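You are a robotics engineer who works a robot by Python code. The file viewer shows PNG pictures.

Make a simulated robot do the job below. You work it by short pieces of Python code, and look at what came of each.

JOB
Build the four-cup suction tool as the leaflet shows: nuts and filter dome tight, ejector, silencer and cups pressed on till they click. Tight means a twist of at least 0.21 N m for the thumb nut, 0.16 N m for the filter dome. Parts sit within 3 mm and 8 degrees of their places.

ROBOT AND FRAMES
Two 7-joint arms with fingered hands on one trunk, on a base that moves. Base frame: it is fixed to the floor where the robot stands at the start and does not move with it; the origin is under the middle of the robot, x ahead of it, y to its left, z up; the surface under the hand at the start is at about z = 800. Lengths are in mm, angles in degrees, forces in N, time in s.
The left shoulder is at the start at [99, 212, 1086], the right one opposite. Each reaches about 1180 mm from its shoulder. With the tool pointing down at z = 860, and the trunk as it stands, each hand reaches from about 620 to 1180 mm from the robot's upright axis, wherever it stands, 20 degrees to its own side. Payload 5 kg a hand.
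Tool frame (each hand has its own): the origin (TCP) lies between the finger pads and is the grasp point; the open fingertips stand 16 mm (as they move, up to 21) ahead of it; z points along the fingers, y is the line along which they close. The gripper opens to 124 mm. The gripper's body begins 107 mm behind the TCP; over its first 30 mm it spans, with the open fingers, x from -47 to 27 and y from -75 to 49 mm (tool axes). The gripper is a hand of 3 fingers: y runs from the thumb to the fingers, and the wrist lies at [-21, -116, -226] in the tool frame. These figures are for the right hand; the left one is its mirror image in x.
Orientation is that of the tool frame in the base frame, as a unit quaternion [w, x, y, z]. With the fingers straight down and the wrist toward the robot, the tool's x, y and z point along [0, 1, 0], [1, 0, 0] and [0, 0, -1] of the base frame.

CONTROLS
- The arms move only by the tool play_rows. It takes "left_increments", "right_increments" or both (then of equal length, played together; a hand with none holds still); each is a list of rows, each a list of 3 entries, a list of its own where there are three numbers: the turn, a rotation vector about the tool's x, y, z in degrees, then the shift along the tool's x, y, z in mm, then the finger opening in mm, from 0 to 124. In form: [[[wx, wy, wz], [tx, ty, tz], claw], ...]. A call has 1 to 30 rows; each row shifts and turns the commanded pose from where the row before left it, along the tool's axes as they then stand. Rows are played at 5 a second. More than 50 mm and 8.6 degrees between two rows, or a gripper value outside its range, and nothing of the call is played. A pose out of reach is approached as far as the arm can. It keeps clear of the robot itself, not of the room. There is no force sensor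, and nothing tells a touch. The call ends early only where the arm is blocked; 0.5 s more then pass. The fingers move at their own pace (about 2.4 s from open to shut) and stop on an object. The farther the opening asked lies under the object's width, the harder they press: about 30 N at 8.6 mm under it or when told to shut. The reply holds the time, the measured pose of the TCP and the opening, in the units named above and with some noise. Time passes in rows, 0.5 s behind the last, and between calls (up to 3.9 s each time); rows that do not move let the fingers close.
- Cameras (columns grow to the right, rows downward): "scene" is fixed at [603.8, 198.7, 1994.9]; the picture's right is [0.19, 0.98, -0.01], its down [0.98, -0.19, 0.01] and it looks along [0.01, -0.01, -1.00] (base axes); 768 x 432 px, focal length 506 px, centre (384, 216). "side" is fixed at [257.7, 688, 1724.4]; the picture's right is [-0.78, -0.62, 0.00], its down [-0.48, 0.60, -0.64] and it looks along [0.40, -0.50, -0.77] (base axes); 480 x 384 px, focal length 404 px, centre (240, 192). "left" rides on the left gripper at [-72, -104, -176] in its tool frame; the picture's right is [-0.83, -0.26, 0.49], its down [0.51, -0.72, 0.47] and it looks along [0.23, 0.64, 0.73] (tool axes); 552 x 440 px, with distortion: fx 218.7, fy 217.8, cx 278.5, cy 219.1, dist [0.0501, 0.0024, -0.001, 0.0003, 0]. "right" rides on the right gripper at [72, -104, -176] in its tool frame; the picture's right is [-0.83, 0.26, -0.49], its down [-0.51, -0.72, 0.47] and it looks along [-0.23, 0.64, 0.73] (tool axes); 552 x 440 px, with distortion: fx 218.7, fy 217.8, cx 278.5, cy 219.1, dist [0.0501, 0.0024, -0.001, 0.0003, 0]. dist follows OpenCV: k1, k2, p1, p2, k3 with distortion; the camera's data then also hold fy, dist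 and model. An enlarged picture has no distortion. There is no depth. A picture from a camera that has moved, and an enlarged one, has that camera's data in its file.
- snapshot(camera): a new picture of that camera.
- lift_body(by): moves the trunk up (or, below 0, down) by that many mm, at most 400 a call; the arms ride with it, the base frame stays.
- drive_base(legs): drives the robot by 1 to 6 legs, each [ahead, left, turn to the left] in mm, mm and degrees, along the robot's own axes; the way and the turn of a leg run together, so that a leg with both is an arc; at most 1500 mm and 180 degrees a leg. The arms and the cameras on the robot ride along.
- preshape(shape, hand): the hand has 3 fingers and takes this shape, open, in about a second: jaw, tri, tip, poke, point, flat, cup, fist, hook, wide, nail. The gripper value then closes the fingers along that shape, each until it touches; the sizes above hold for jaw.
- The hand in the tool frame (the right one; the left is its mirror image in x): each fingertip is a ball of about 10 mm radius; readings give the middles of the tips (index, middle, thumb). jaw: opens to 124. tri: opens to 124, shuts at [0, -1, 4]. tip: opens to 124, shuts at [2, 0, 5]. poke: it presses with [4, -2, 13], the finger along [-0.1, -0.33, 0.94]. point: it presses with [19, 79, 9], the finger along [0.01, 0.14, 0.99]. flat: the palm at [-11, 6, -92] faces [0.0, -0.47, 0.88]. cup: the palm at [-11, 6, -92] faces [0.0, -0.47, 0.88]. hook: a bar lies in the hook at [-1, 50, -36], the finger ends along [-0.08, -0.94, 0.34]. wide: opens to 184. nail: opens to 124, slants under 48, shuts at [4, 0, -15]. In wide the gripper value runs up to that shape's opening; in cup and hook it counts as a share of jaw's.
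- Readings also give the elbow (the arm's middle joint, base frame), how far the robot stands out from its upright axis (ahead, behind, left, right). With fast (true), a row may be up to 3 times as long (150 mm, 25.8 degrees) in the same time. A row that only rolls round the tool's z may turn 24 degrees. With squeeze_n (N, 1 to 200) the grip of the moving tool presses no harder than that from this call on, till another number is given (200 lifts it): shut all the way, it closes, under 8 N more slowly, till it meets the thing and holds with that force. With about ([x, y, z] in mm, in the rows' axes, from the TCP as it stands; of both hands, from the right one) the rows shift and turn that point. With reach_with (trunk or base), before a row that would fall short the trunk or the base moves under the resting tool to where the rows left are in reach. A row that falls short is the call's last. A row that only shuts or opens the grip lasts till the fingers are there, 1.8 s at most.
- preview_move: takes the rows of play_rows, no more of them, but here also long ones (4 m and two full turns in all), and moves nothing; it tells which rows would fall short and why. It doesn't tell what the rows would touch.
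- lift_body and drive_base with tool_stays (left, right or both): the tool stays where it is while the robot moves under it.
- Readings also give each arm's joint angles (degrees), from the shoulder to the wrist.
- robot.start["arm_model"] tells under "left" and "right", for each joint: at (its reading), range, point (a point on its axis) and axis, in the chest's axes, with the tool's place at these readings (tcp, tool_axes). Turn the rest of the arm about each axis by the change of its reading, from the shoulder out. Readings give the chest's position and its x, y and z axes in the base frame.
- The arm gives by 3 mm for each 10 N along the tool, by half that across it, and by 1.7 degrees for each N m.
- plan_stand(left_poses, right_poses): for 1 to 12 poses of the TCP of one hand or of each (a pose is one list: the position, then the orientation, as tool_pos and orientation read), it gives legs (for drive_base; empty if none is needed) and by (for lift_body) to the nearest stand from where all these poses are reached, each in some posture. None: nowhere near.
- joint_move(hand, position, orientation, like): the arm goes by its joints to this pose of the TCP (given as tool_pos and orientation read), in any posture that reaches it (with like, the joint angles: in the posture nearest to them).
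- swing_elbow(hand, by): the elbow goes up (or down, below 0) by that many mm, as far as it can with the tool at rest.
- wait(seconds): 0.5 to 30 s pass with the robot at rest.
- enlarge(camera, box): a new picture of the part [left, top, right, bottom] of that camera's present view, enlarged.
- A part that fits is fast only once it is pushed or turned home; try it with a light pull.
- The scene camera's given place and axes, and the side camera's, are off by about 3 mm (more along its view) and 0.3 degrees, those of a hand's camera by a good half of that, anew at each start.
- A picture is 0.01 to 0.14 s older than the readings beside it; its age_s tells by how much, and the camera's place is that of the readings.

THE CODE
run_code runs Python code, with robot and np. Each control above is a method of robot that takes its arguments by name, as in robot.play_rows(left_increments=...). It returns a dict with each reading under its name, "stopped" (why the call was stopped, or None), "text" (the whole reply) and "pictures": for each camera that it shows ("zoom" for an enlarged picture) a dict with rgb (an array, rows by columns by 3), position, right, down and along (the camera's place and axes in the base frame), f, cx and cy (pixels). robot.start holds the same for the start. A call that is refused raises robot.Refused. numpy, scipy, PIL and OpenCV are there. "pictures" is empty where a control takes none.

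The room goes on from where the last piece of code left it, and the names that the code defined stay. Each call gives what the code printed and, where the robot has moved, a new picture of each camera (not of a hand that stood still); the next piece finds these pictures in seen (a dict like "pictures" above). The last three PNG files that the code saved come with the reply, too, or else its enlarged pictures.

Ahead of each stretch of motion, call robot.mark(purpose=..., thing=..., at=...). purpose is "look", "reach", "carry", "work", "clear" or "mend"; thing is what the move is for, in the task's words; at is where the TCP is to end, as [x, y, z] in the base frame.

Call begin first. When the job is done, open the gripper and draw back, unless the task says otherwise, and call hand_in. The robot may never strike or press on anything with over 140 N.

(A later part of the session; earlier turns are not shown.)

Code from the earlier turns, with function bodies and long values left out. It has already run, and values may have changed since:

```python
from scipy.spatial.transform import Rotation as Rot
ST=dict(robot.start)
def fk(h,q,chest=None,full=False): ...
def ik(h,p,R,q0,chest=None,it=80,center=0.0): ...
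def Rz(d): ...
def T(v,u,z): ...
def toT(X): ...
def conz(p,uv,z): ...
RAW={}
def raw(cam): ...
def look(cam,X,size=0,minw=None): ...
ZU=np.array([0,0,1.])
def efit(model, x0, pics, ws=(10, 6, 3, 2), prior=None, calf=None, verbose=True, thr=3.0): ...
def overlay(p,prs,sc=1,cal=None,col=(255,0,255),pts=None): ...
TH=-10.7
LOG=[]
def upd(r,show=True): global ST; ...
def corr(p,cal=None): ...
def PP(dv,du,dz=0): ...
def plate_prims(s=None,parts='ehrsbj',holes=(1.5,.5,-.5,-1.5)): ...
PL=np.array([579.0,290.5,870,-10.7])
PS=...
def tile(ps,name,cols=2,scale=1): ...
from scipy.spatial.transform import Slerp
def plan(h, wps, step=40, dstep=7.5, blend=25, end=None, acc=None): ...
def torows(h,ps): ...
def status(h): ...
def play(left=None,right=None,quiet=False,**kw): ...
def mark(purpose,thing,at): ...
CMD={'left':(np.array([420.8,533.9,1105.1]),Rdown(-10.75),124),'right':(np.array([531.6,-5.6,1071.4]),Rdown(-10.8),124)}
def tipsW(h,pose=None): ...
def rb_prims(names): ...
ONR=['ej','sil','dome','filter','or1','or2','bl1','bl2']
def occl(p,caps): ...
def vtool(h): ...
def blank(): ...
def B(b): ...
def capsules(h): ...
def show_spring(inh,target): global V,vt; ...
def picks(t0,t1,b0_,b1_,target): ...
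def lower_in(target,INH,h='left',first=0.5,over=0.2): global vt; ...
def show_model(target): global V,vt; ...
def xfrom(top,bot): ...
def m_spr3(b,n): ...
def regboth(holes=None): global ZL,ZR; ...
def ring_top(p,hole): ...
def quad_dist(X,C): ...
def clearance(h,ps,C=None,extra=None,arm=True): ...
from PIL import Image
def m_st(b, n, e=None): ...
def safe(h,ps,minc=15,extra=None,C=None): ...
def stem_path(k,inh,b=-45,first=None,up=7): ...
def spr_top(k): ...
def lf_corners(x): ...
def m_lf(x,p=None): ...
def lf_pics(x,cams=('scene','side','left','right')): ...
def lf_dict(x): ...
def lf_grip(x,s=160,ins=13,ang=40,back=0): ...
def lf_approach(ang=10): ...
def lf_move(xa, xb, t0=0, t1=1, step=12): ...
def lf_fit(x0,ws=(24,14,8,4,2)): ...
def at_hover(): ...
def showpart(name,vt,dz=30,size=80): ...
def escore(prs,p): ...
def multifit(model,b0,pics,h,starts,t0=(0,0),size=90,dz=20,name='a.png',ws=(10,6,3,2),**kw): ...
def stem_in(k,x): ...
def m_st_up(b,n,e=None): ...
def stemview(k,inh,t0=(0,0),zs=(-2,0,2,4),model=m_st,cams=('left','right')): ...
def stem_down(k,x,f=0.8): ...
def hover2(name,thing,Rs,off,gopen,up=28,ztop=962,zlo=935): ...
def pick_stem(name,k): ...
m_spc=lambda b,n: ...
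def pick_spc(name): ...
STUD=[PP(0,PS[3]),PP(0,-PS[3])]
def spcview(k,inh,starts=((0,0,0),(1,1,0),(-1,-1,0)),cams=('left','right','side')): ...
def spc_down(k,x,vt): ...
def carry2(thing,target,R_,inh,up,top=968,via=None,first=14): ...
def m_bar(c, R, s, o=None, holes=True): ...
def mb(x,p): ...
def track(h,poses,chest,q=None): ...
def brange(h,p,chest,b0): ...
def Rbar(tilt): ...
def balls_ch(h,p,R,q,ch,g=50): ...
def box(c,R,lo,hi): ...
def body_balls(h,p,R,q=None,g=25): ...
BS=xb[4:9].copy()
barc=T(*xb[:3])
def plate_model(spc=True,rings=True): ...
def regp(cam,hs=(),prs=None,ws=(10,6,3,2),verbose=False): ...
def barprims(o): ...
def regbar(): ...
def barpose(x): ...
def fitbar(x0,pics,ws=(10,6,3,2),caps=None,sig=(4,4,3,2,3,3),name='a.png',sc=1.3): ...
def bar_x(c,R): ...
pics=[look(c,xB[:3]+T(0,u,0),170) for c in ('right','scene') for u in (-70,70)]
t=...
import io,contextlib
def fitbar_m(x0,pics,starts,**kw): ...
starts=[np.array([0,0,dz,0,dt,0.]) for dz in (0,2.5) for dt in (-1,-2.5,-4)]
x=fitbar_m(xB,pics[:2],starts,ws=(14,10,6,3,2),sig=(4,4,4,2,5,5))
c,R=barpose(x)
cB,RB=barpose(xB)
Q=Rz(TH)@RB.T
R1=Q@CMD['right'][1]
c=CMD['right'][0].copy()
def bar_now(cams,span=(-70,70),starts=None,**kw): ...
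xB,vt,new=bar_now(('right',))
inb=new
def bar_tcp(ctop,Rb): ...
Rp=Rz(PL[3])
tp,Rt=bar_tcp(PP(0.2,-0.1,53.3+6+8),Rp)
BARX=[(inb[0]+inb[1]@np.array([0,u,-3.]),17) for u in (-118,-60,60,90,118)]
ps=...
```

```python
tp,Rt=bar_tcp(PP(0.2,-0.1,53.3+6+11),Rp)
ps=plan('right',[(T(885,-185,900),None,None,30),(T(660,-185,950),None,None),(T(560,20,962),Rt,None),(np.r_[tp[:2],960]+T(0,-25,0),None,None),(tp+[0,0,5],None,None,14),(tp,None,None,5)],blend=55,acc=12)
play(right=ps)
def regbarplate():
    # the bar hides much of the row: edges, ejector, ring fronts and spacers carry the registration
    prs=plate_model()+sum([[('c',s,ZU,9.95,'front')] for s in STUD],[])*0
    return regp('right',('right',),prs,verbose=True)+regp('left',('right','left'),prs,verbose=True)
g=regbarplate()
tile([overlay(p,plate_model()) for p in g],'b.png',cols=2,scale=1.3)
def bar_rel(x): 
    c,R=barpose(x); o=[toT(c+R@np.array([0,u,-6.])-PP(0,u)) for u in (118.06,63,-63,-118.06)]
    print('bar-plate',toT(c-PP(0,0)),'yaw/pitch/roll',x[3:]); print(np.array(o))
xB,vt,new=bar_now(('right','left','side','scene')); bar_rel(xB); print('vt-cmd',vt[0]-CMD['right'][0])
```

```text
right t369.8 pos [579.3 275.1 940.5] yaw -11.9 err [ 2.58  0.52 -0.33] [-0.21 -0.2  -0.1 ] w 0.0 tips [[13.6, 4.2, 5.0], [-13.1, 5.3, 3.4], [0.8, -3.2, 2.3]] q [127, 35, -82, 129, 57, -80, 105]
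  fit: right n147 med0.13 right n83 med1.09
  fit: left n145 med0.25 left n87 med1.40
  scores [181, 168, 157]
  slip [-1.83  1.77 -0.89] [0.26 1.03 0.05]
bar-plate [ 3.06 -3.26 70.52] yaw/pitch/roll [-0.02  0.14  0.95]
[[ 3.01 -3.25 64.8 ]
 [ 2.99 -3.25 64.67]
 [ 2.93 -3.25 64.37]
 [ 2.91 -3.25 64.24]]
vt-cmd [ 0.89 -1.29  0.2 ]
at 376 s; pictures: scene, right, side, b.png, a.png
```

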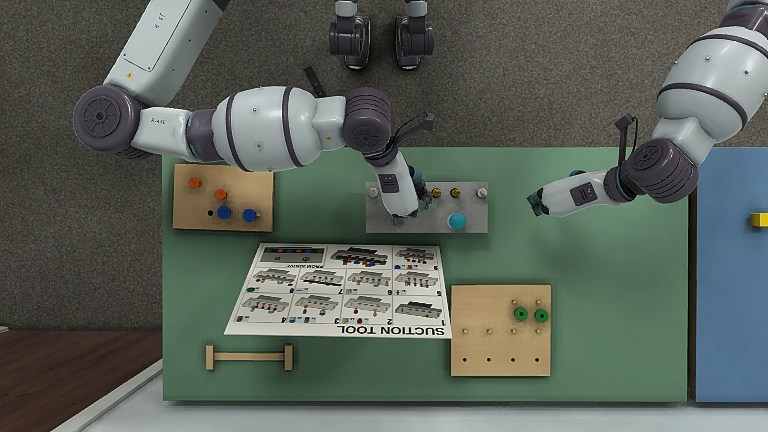

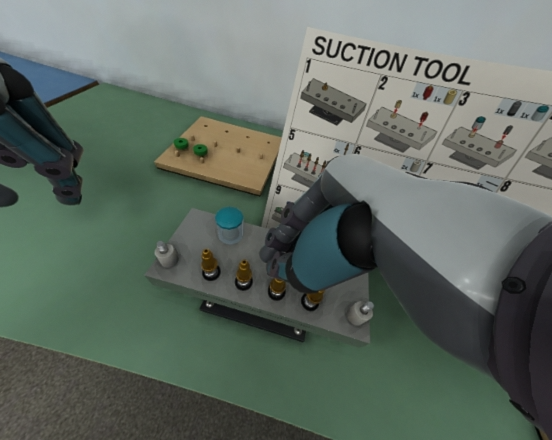

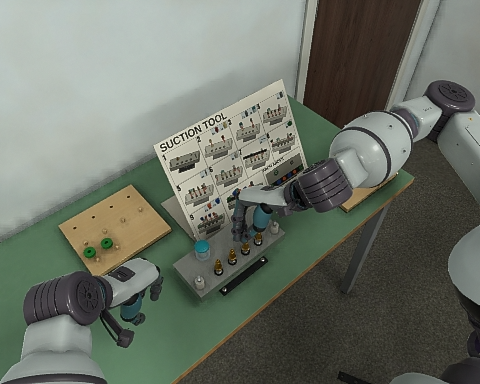

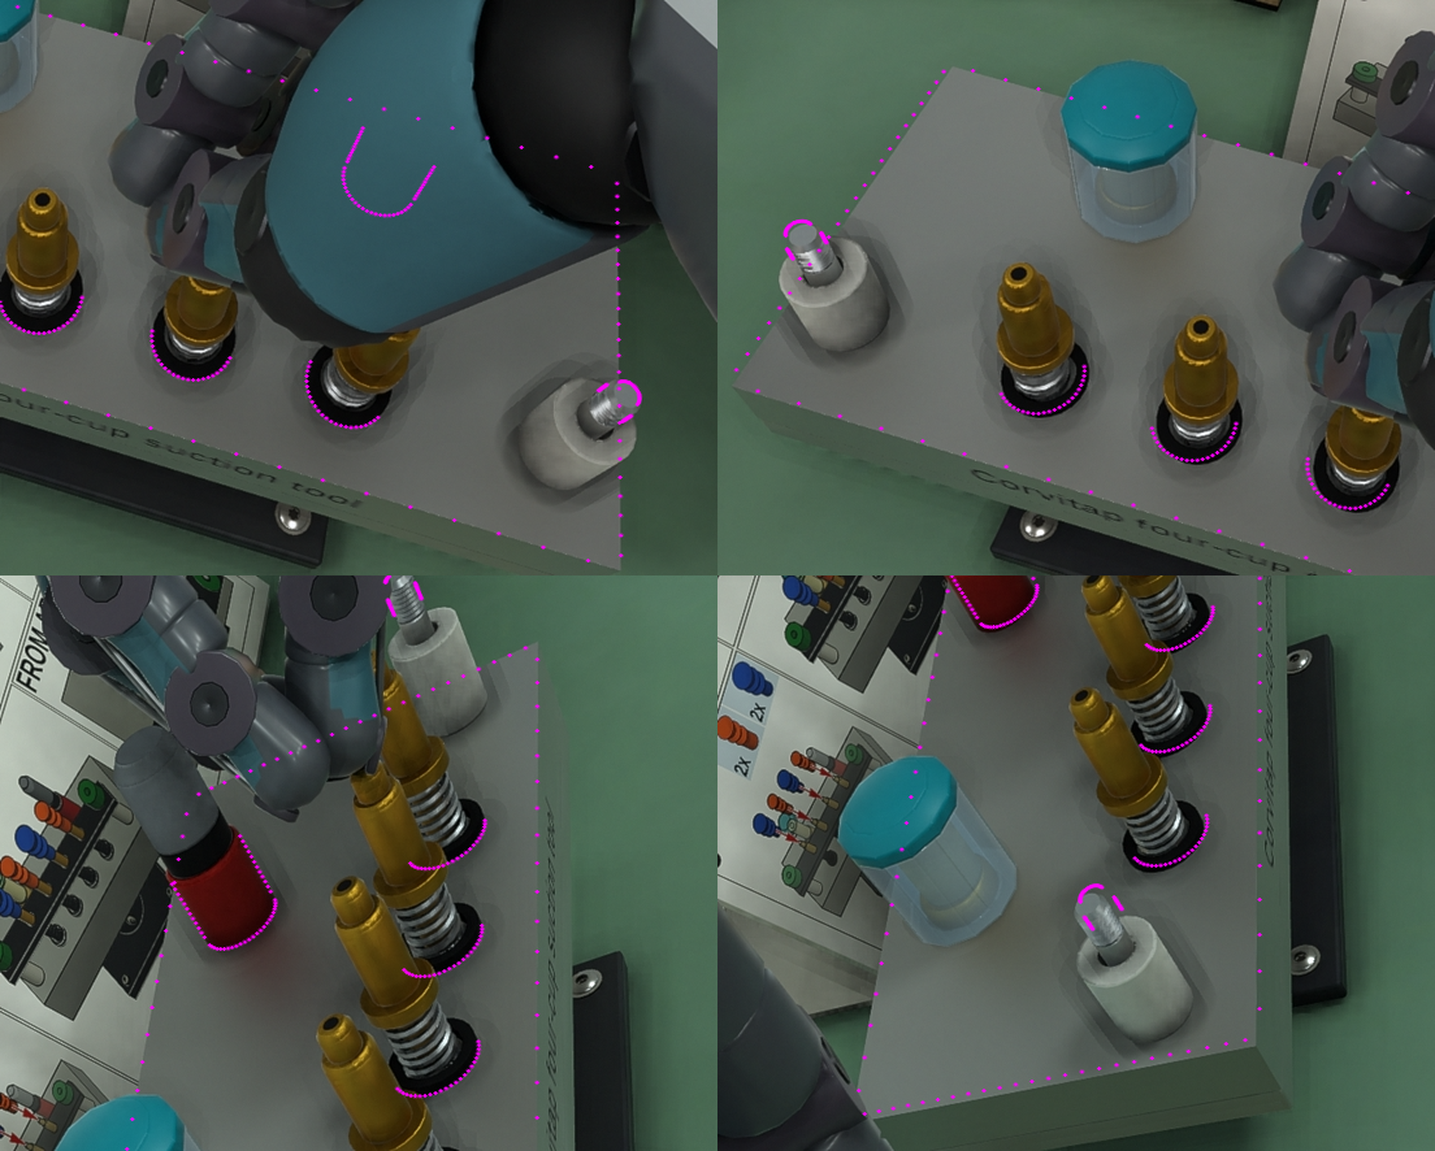

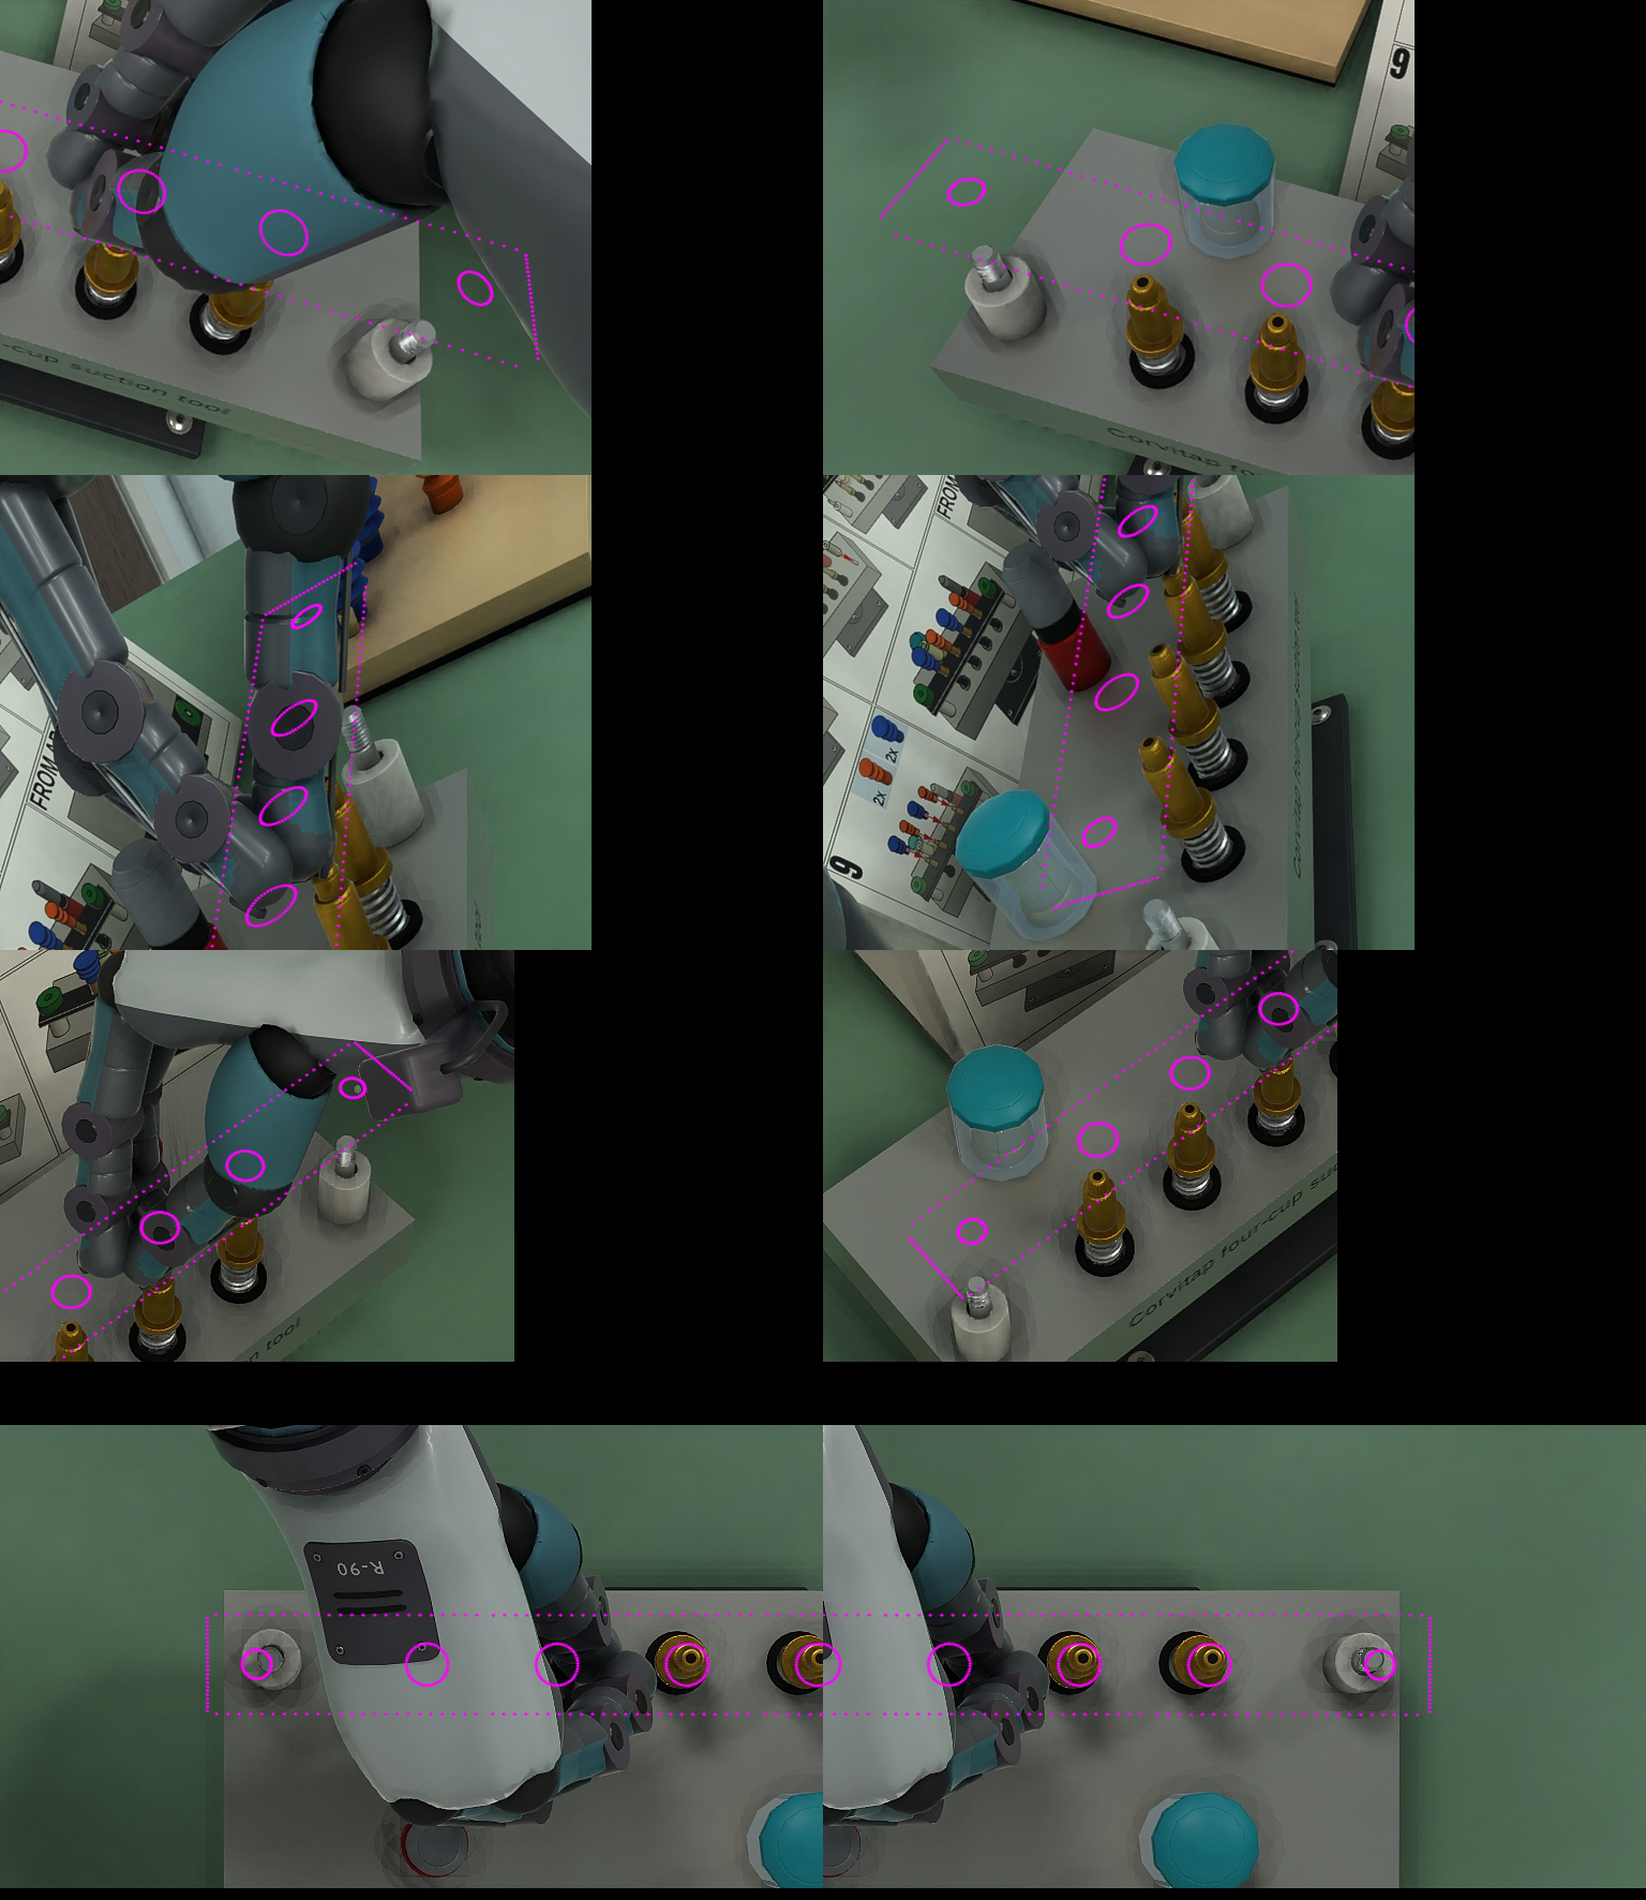

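```python
sc=raw('scene'); X=conz(sc,(320,100),3); print(X,toT(X))
tile([look('scene',X,700),look('side',X,700),look('scene',T(520,-70,820),300),look('left',X,900)],'a.png',cols=2,scale=1.25)
print(LOG[-1].get('text','')[:1500] if 'text' in LOG[-1] else LOG[-1].keys())
```

```text
[123.7   17.88   3.  ] [118.23  40.53   3.  ]
time: 369.8
left_tool_pos: [629.9, 532.2, 938.5]
left_orientation: [0.0, 0.992, 0.126, -0.002]
left_width: 28.4
left_shape: tip
left_fingertips: [[-0.9, 26.4, 5.3], [12.7, -4.5, -57.2], [-0.3, -26.3, 3.0]]
left_joint angles: [-21.3, 100.7, 64.0, 113.4, 118.7, -62.2, -36.4]
left_elbow: [277.5, 928.5, 1134.1]
right_tool_pos: [579.3, 275.1, 940.5]
right_orientation: [-0.134, 0.762, 0.616, 0.151]
right_width: 0.0
right_shape: tri
right_fingertips: [[13.6, 4.2, 5.0], [-13.1, 5.3, 3.4], [0.8, -3.2, 2.3]]
right_joint angles: [126.6, 34.9, -81.9, 129.2, 56.8, -80.0, 105.1]
right_elbow: [367.4, -238.8, 1090.6]
right joints allow a turn about the tool's z of: [80.0, -260.0]
trunk travel left (down, up): [-273.0, 290.0]
robot x, y, heading: [-54.4, 304.5, -10.5]
stands out: [685.0, 298.0, 759.0, 535.0]
chest position: [28.6, 287.7, 1093.9]
chest axes: [[0.7912, -0.1513, -0.5926], [0.1879, 0.9822, 0.0002], [0.582, -0.1115, 0.8055]]
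at 379 s; pictures: a.png
```

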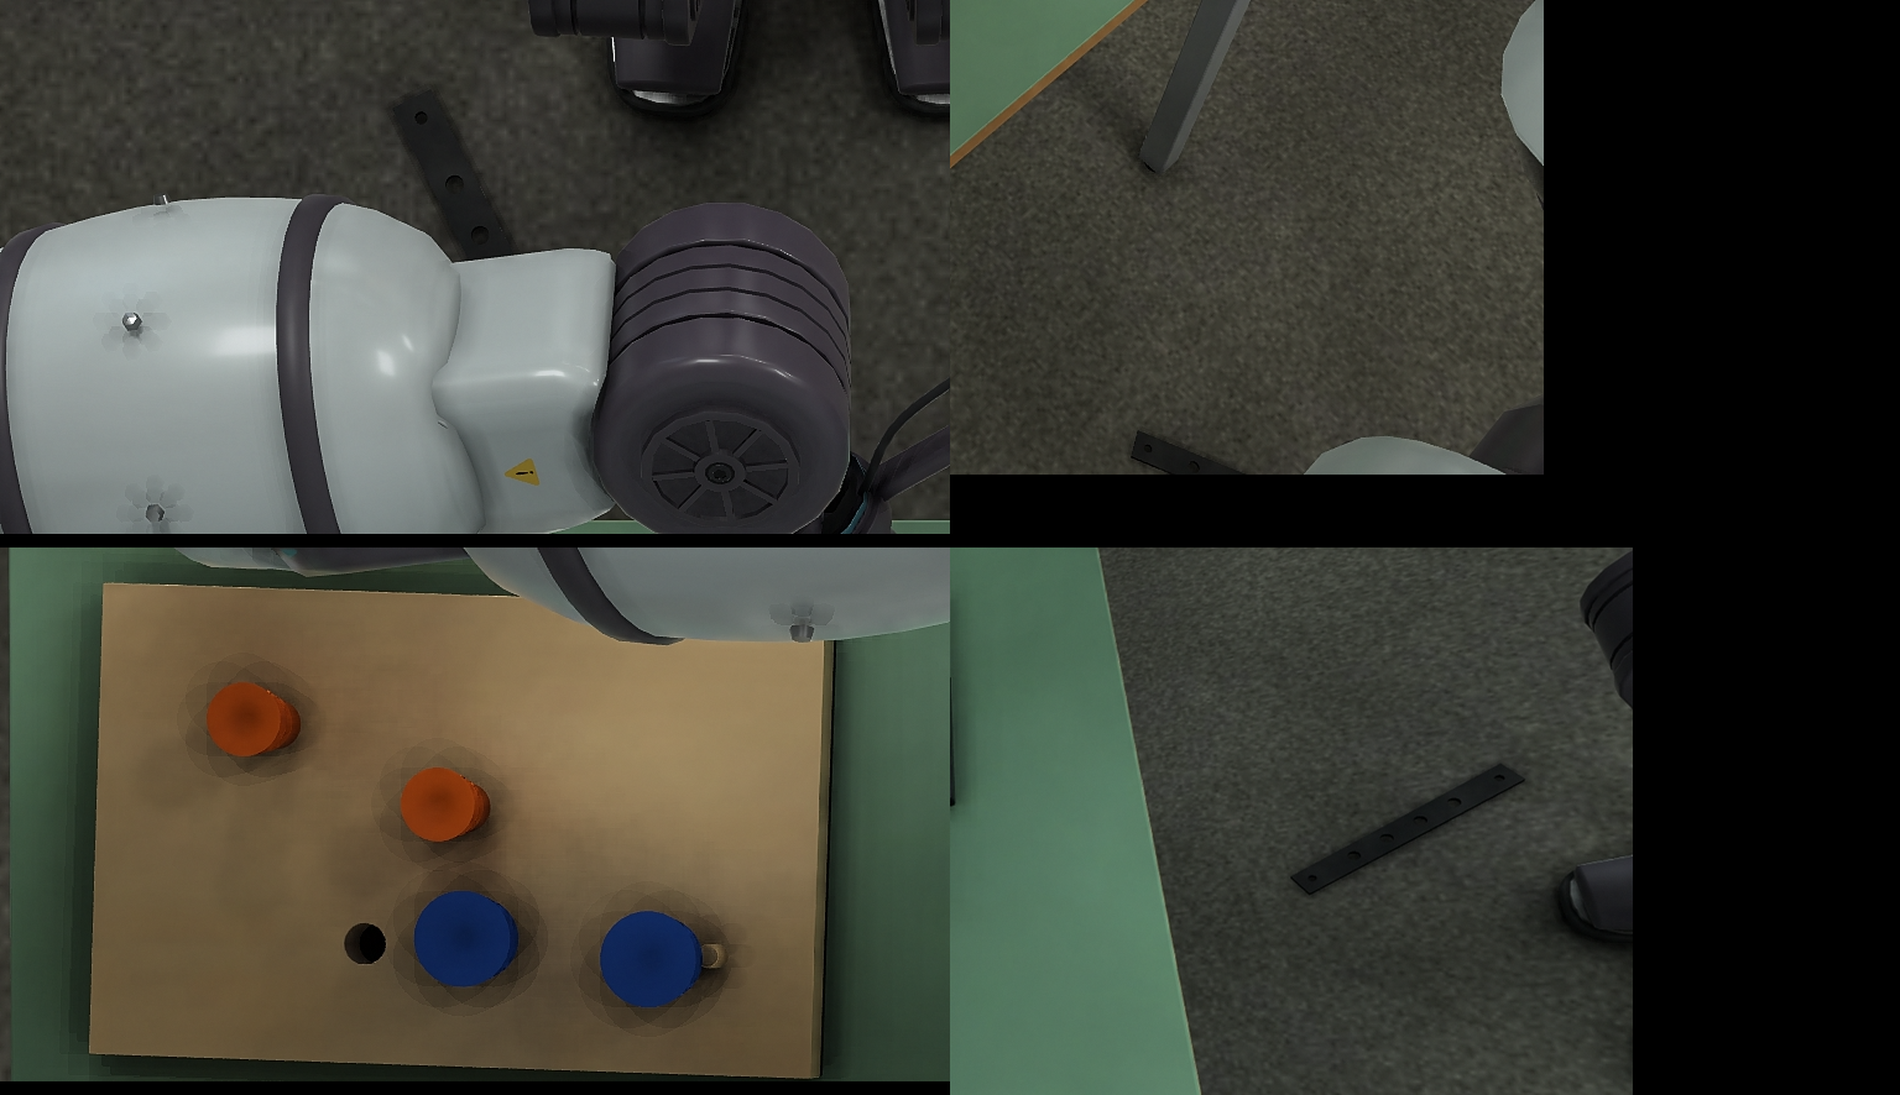

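```python
RAW.clear()
# plate check with the fixed cameras
pp=[look(c,PP(25,u),200) for c in ('scene','side') for u in (-65,65)]
for p in pp: p['mask']=occl(p,capsules('right'))
PL0=PL.copy()
def mp(x,p):
    global PL
    old=PL; PL=x; prs=plate_prims(parts='e',holes=[])+[('c',PP(0,42*k),ZU,PS[0],'front') for k in (1.5,.5)]+[('c',PP(0,k*118.06,41.8),ZU,PS[6],'back') for k in (1,-1)]; PL=old; return prs
xp=efit(mp,PL0,pp,ws=(8,5,3,2),prior=(PL0,np.array([3,3,.3,2.]))); print(xp-PL0)
tile([overlay(p,mp(PL0,p)) for p in pp],'b.png',cols=2,scale=1.2)
pc=[look('scene',T(520,-70,820),300)]
tile([overlay(pc[0],rb_prims(ONR))],'c.png',cols=1)
lb=look('left',X,500); Image.fromarray(np.asarray(lb['rgb']).astype(np.uint8)).resize((1104,880)).save('a.png')
```

```text
fit: scene n115 med0.06 scene n117 med0.07 side n77 med0.11 side n120 med0.07
[-0.01  0.    0.02  0.  ]
at 384 s; pictures: b.png, c.png, a.png
```

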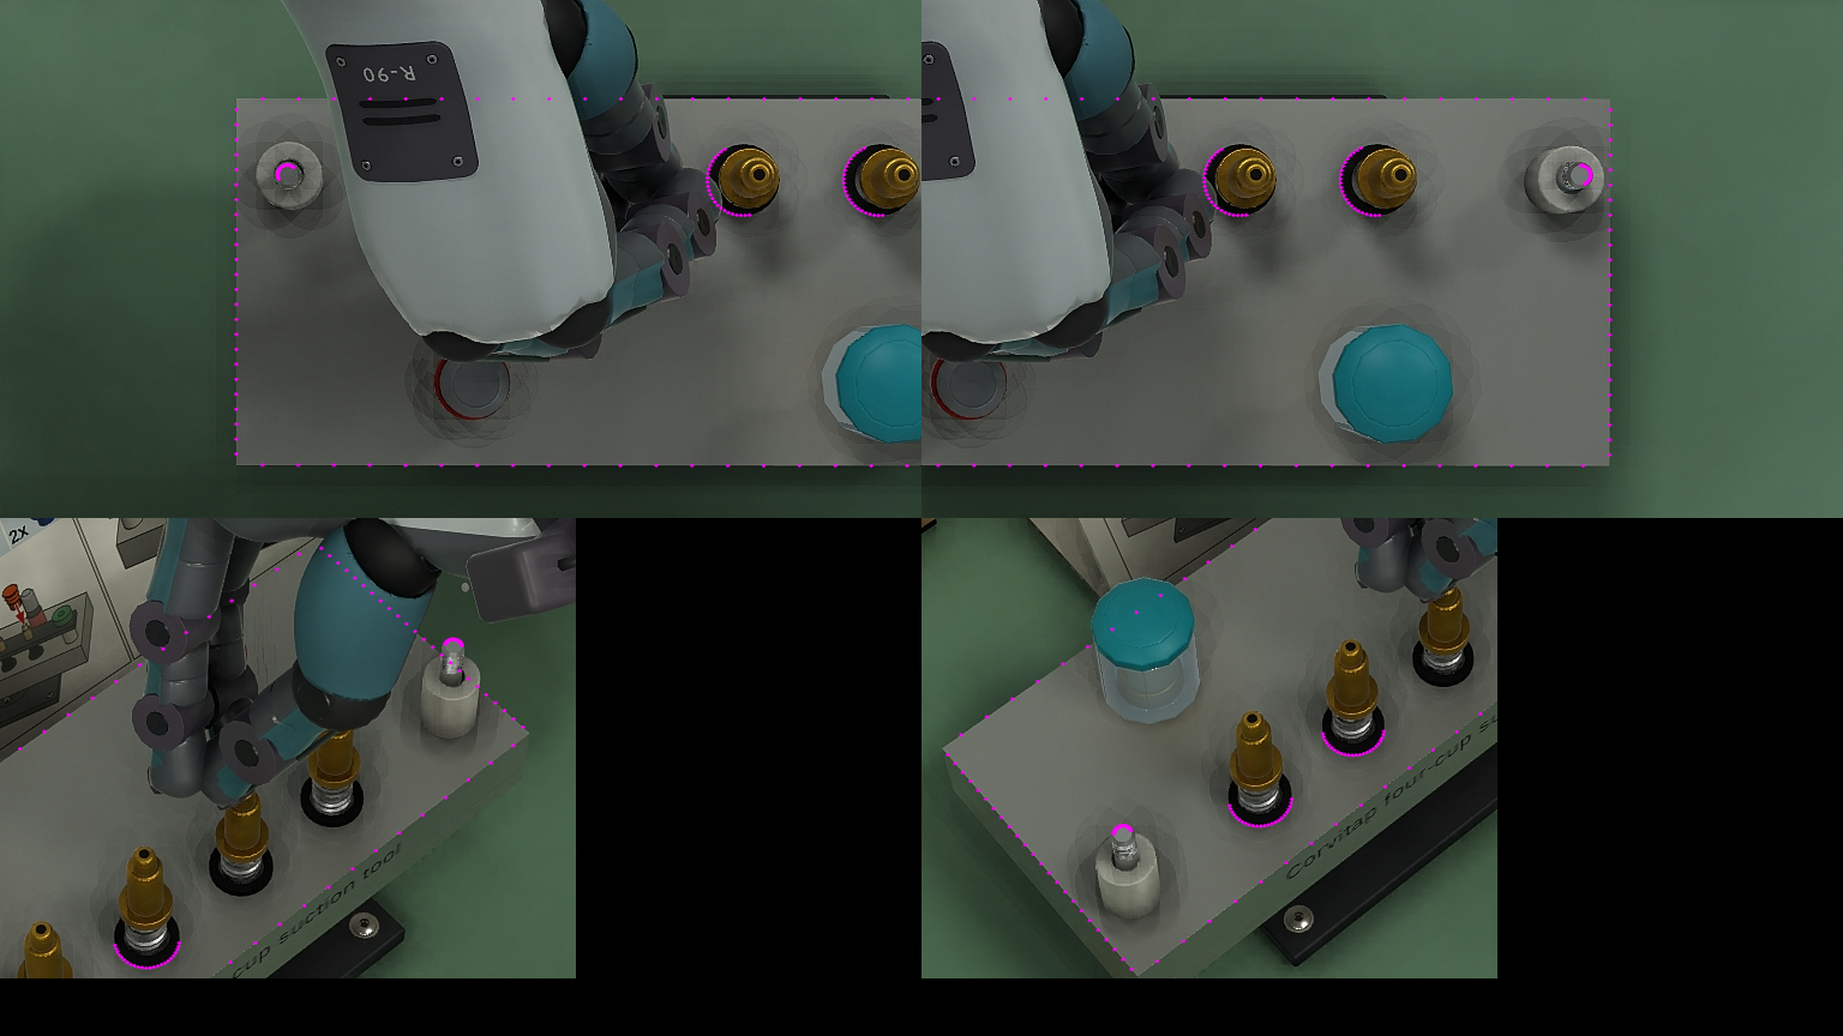

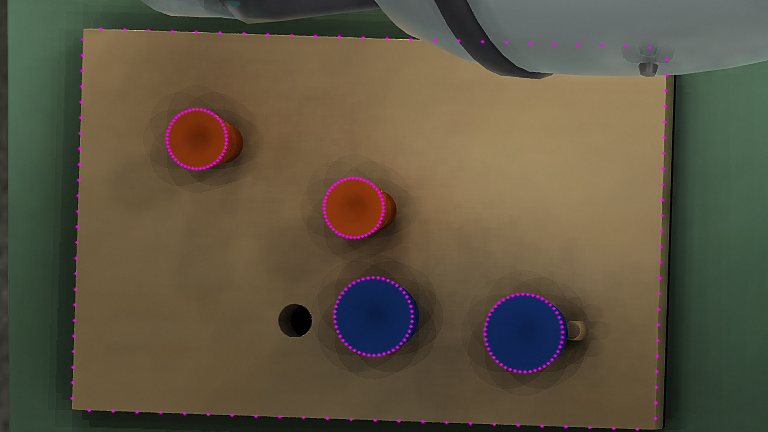

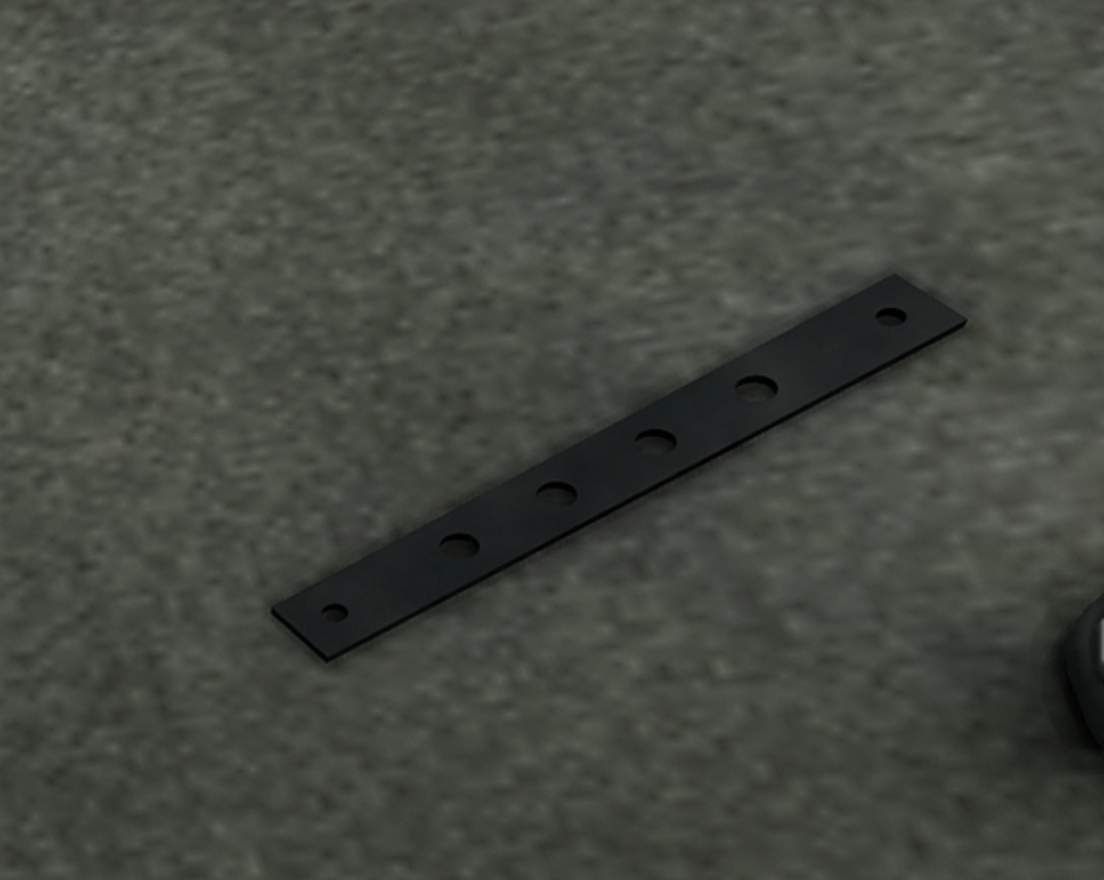

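```python
e1=conz(lb,(335/2,613/2),6); e2=conz(lb,(891/2,317/2),6); print(toT(e1),toT(e2),np.linalg.norm(e1-e2))
d=toT(e1-e2); yaw0=np.degrees(np.arctan2(d[1],d[0]))-90
pics=[lb,look('scene',e2,350),look('side',e1,350)]
with contextlib.redirect_stdout(io.StringIO()): pass
xF=fitbar(np.r_[(e1+e2)/2,yaw0,0,0],pics[:2],caps=[((0,0,5000.),(0,0,5001.),1)] and [(np.array([0,0,5000.]),np.array([0,0,5001.]),1)],sig=(6,6,2,2,.1,.1),ws=(12,8,4,2)); print(toT(xF[:3]),xF[3:])
cF,RF=barpose(xF)
for b in (xF[3],xF[3]+180):
    P=list(np.round(cF+[0,0,10],1))+list(np.round(np.roll(Rot.from_matrix(B(b)).as_quat(),1),4))
    print(b,'right',robot.plan_stand(right_poses=[P]).get('text'))
    print(b,'left',robot.plan_stand(left_poses=[P]).get('text'))
```

```text
[217.48 105.98   6.  ] [6.76 0.27 6.  ] 235.7568045382924
  fit: left n475 med0.24 scene n220 med0.22
[111.1   51.83   1.68] [-63.18  -0.04  -0.  ]
-63.1841785054009 right legs: [[0.0, 75.0, 0.0]]
by: -100.0
-63.1841785054009 left legs: [[-75.0, 0.0, 0.0]]
by: -200.0
116.8158214945991 right legs: []
by: -200.0
116.8158214945991 left legs: [[-75.0, -75.0, 0.0], [0.0, 0.0, -30.0]]
by: -200.0
at 389 s; pictures: scene, side, a.png
```

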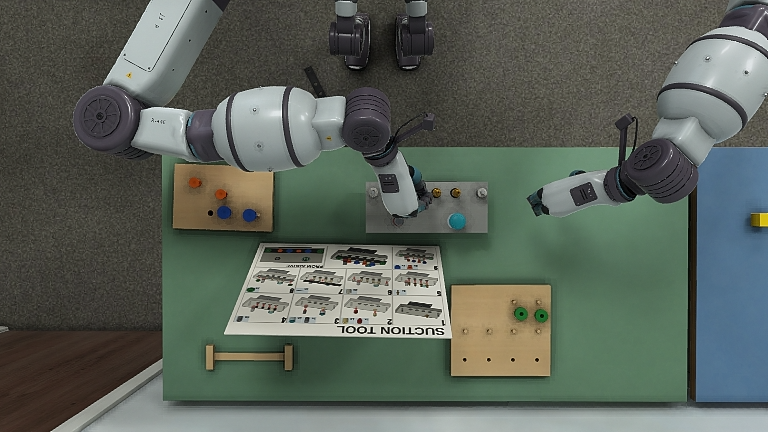

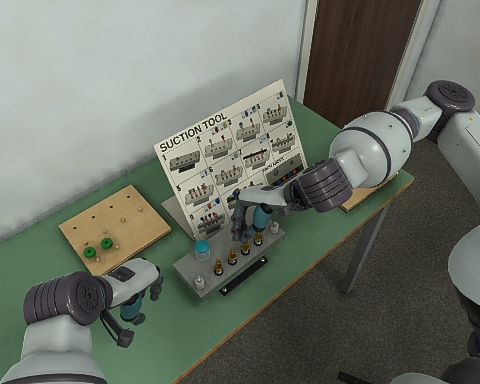

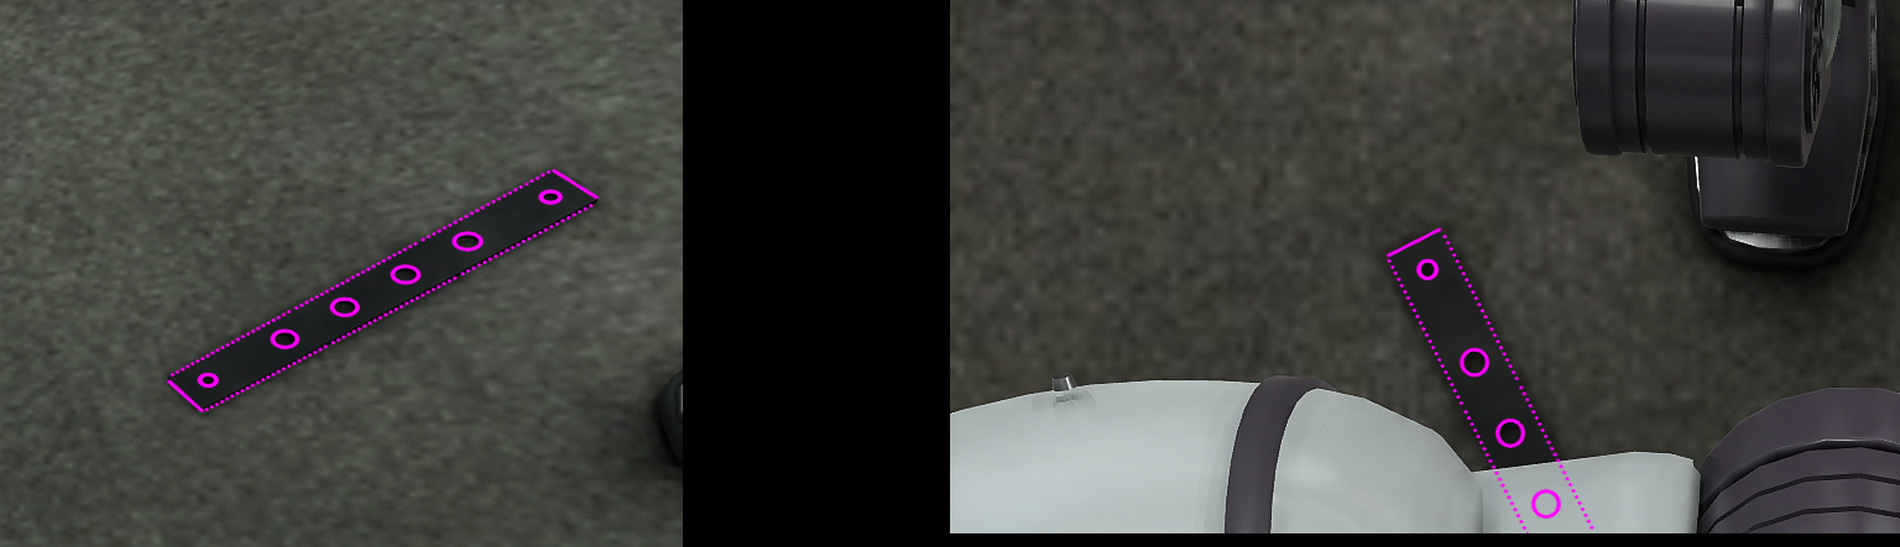

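```python
BF=xF[3]+180
c=CMD['right'][0].copy(); sl=Slerp([0,1],Rot.from_matrix([CMD['right'][1],B(100)]))
W1=T(215,-130,900)
ps=plan('right',[(c+[0,0,22],None,42,12),(T(400,120,965),sl(.45).as_matrix(),None),(T(270,-90,945),sl(.9).as_matrix(),None),(W1,B(100),None)],blend=60)
print([np.round(toT(p[0])).astype(int).tolist() for p in ps]); safe('right',ps)
q=np.array(ST['right_joint angles'],float)
for p,R,g_ in ps[3::3]+ps[-1:]:
    q,e=ik('right',p,R,q); print(np.round(q).astype(int),round(e,1),'elbow',toT(fk('right',q,full=True)[2][3]).round(),'wrist',toT(fk('right',q,full=True)[2][5]).round())
ps2=ps[1::2]+[ps[-1]]+[(T(200-9*k,-130+18*k,900-88*k),B(100+1.7*k),42) for k in range(1,11)]
print(robot.preview_move(right_increments=torows('right',ps2))['text'])
```

```text
[[516, 377, 951], [514, 373, 962], [504, 351, 963], [488, 316, 963], [473, 282, 964], [457, 247, 964], [441, 212, 964], [426, 177, 965], [409, 143, 964], [392, 109, 963], [373, 76, 961], [353, 43, 958], [333, 11, 955], [313, -21, 952], [293, -54, 948], [271, -83, 942], [247, -107, 926], [224, -123, 908], [215, -130, 900]]
  n 19 clear (np.float64(123.7), 0, 4) | every row is in reach right fingertips at the last pose, as now bent (base frame): [[176.0, -159.0, 894.0], [2
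[128  46 -79 134  64 -73  90] 0.0 elbow [ 350. -241. 1100.] wrist [ 388.  196. 1164.]
[127  64 -77 139  79 -60  58] 0.0 elbow [ 228. -340. 1094.] wrist [ 369.   74. 1165.]
[126  81 -75 139 103 -56  15] 0.0 elbow [  98. -391. 1090.] wrist [ 352.  -37. 1168.]
[124  94 -75 137 124 -64 -26] 0.0 elbow [ -12. -403. 1091.] wrist [ 329. -130. 1166.]
[125 104 -76 134 133 -80 -59] 0.0 elbow [ -95. -396. 1093.] wrist [ 299. -207. 1163.]
[124 113 -81 136 131 -85 -78] 0.0 elbow [-164. -378. 1094.] wrist [ 256. -240. 1126.]
[124 113 -81 136 131 -85 -78] 0.0 elbow [-164. -378. 1094.] wrist [ 256. -240. 1126.]
every row is in reach
right fingertips at the last pose, as now bent (base frame): [[104.0, 31.0, 14.0], [129.0, 35.0, 16.0], [118.0, 26.0, 18.0]]
at 391 s; pictures: scene, side
```

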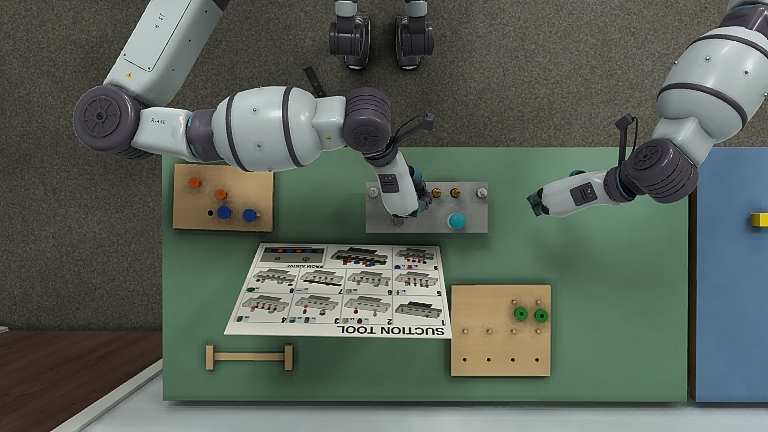

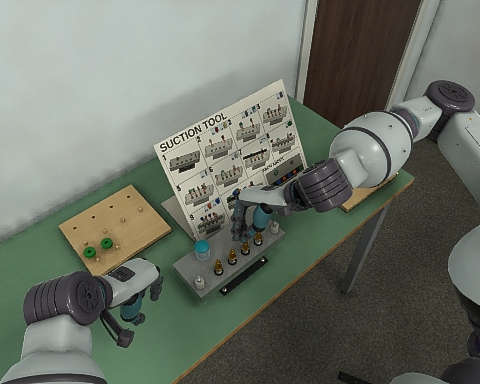

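```python
gF=np.r_[cF[:2],12]; RgF=B(BF)
def table_clear(h,p,R,q,g=42):
    # distance to the table slab (v>392, u>-220, 740<z<800) and its front right leg
    out=1e9
    for c_,r in body_balls(h,p,R,q,g):
        t=toT(c_); d=np.linalg.norm([max(0,392-t[0]),max(0,-220-t[1]),max(0,t[2]-800,720-t[2])])-r
        dl=np.linalg.norm([max(0,400-t[0]),max(0,t[1]+130,-220-t[1]),max(0,t[2]-800)])-r; out=min(out,d,dl)
    return out
save=CMD['right']; qq=np.array(ST['right_joint angles'],float)
for p,R,g_ in ps: qq,e=ik('right',p,R,qq)
CMD['right']=ps[-1]
pd=plan('right',[(T(170,-110,560),B(112),None),(T(120,25,200),RgF,None),(gF+[0,0,60],None,None,30),(gF-[0,0,8],None,None,30)],step=46,blend=80); CMD['right']=save
for p,R,g_ in pd:
    qq,e=ik('right',p,R,qq); print(toT(p).round(),np.round(qq).astype(int),round(e,1),'elbow',toT(fk('right',qq,full=True)[2][3]).round(),'table',round(table_clear('right',p,R,qq)))
print(robot.preview_move(right_increments=torows('right',ps[2::3]+[ps[-1]]+pd[:-1][::-1][::2][::-1]+[pd[-1]]))['text'])
```

```text
[ 213. -129.  883.] [122 113 -83 136 130 -84 -79] 0.0 elbow [-166. -377. 1097.] table 179
[ 208. -127.  845.] [121 113 -88 137 126 -80 -83] 0.0 elbow [-166. -377. 1099.] table 170
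[ 202. -124.  800.] [118 113 -93 137 122 -76 -87] 0.0 elbow [-162. -378. 1101.] table 166
[ 196. -121.  754.] [116 111 -99 136 118 -71 -91] 0.0 elbow [-151. -382. 1101.] table 162
[ 190. -119.  709.] [ 114  109 -104  135  114  -67  -94] 0.0 elbow [-134. -387. 1100.] table 135
[ 184. -116.  664.] [ 112  106 -109  133  111  -62  -97] 0.0 elbow [-111. -392. 1096.] table 110
[ 178. -113.  618.] [ 110  103 -114  131  108  -57 -100] 0.0 elbow [ -84. -398. 1088.] table 95
[ 172. -107.  573.] [ 108   98 -118  128  106  -51 -102] 0.0 elbow [ -50. -402. 1077.] table 92
[166. -96. 529.] [ 106   93 -122  125  105  -45 -103] 0.0 elbow [ -12. -403. 1062.] table 97
[160. -82. 486.] [ 103   87 -125  122  104  -39 -103] 0.0 elbow [  29. -400. 1042.] table 102
[154. -66. 443.] [ 100   81 -128  119  104  -32 -103] 0.0 elbow [  70. -392. 1018.] table 114
[148. -50. 401.] [  96   75 -129  115  105  -27 -104] 0.0 elbow [ 107. -379.  988.] table 120
[142. -34. 358.] [  92   69 -129  111  106  -22 -105] 0.0 elbow [ 138. -362.  955.] table 124
[136. -18. 316.] [  88   64 -128  106  109  -19 -107] 0.1 elbow [ 160. -342.  919.] table 129
[130.  -2. 273.] [  83   59 -126  101  112  -17 -110] 0.1 elbow [ 172. -320.  881.] table 133
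[124.  13. 230.] [  78   55 -123   95  115  -16 -114] 0.1 elbow [ 175. -296.  843.] table 135
[120.  24. 195.] [  73   51 -119   89  117  -17 -118] 0.0 elbow [ 170. -277.  811.] table 139
[118.  32. 166.] [  69   48 -116   84  120  -18 -121] 0.0 elbow [ 161. -261.  786.] table 144
[116.  38. 137.] [  65   46 -112   79  122  -19 -125] 0.0 elbow [ 151. -243.  762.] table 149
[114.  44. 108.] [  62   43 -109   73  124  -21 -129] 0.0 elbow [ 139. -223.  738.] table 156
[112.  50.  78.] [  58   39 -105   66  127  -23 -134] 0.0 elbow [ 127. -200.  715.] table 163
[111.  52.  48.] [  55   36 -101   58  129  -26 -139] 0.0 elbow [ 114. -174.  691.] table 169
[111.  52.  19.] [  52   31  -97   49  131  -30 -145] 0.1 elbow [ 101. -141.  669.] table 169
[111.  52.   4.] [  51   28  -95   43  133  -32 -148] 0.0 elbow [  96. -120.  657.] table 169
every row is in reach
right fingertips at the last pose, as now bent (base frame): [[106.0, 33.0, -2.0], [131.0, 37.0, 0.0], [120.0, 28.0, 2.0]]
at 393 s; pictures: scene, side
```

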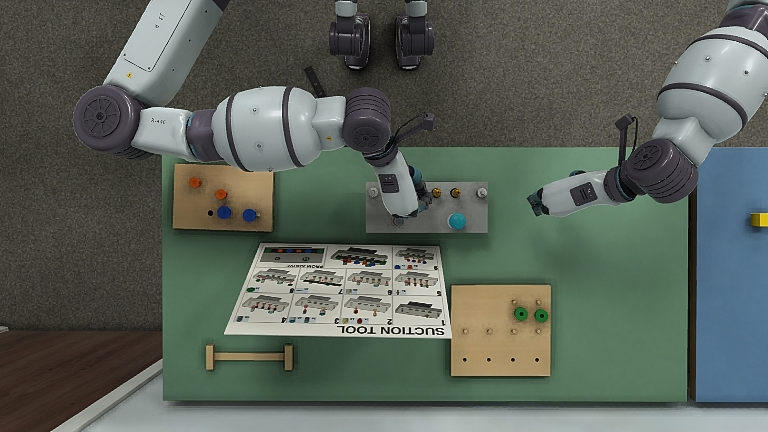

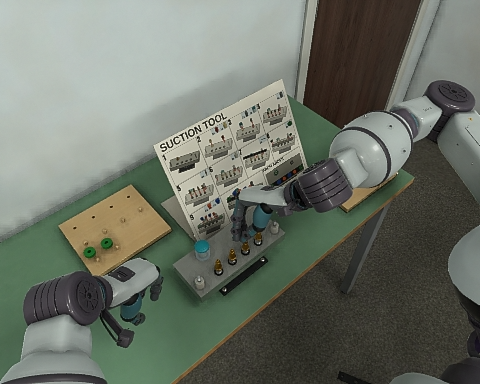

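```python
mark('mend','bar',gF)
play(right=ps,squeeze_n=5)
upd(robot.preshape(shape='nail',hand='right')); CMD['right']=(CMD['right'][0],CMD['right'][1],ST['right_width']); status('right')
pd=plan('right',[(T(170,-110,560),B(112),42),(T(120,25,200),RgF,42),(gF+[0,0,80],None,42,30)],step=46,blend=80)
t=robot.preview_move(right_increments=torows('right',pd))['text']; assert t.startswith('every row'),t
play(right=pd)
P1=[look('right',cF+RF[:,1]*u,170) for u in (-70,70)]
tile([overlay(p,m_bar(cF,RF,BS,corr(p)[0]),pts=tipsW('right')) for p in P1],'a.png',cols=2,scale=1.5)
```

```text
right t397.9 pos [ 189.  -167.4  898.6] yaw 89.4 err [ 1.87  0.26 -1.4 ] [0.   0.   0.13] w 40.0 tips [[11.9, 30.9, 5.6], [-12.7, 29.9, 5.6], [-0.2, -32.1, 3.6]] q [123, 113, -81, 135, 131, -85, -78]
right t398.8 pos [ 188.5 -167.5  898.6] yaw 89.3 err [ 1.37  0.16 -1.4 ] [0.   0.11 0.01] w 116.8 tips [[3.5, 68.9, 4.0], [-12.4, -3.9, -54.5], [1.2, -70.7, 1.4]] q [123, 113, -81, 135, 131, -85, -78]
Traceback (most recent call last):
  File "code175", line 5, in <module>
    t=robot.preview_move(right_increments=torows('right',pd))['text']; assert t.startswith('every row'),t
                                                                              ~~~~~~~~~~~~^^^^^^^^^^^^^
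AssertionError: right hand would fall short: row 21 (row 21: the arm would meet the robot's body; short by 14.0 mm and 0.0 degrees; no clear posture reaches the last pose from here; it does with the base 0.0 mm ahead and 100.0 to the left; it does with the tool turned by [14.0, 4.0, 0.0] degrees about the base axes; with reach_with the robot looks for a place from which the rows are in reach)
right fingertips at the last pose, as now bent (base frame): [[101.0, 97.0, 89.0], [134.0, 29.0, 148.0], [141.0, -40.0, 90.0]]
at 399 s; pictures: scene, right, side
```

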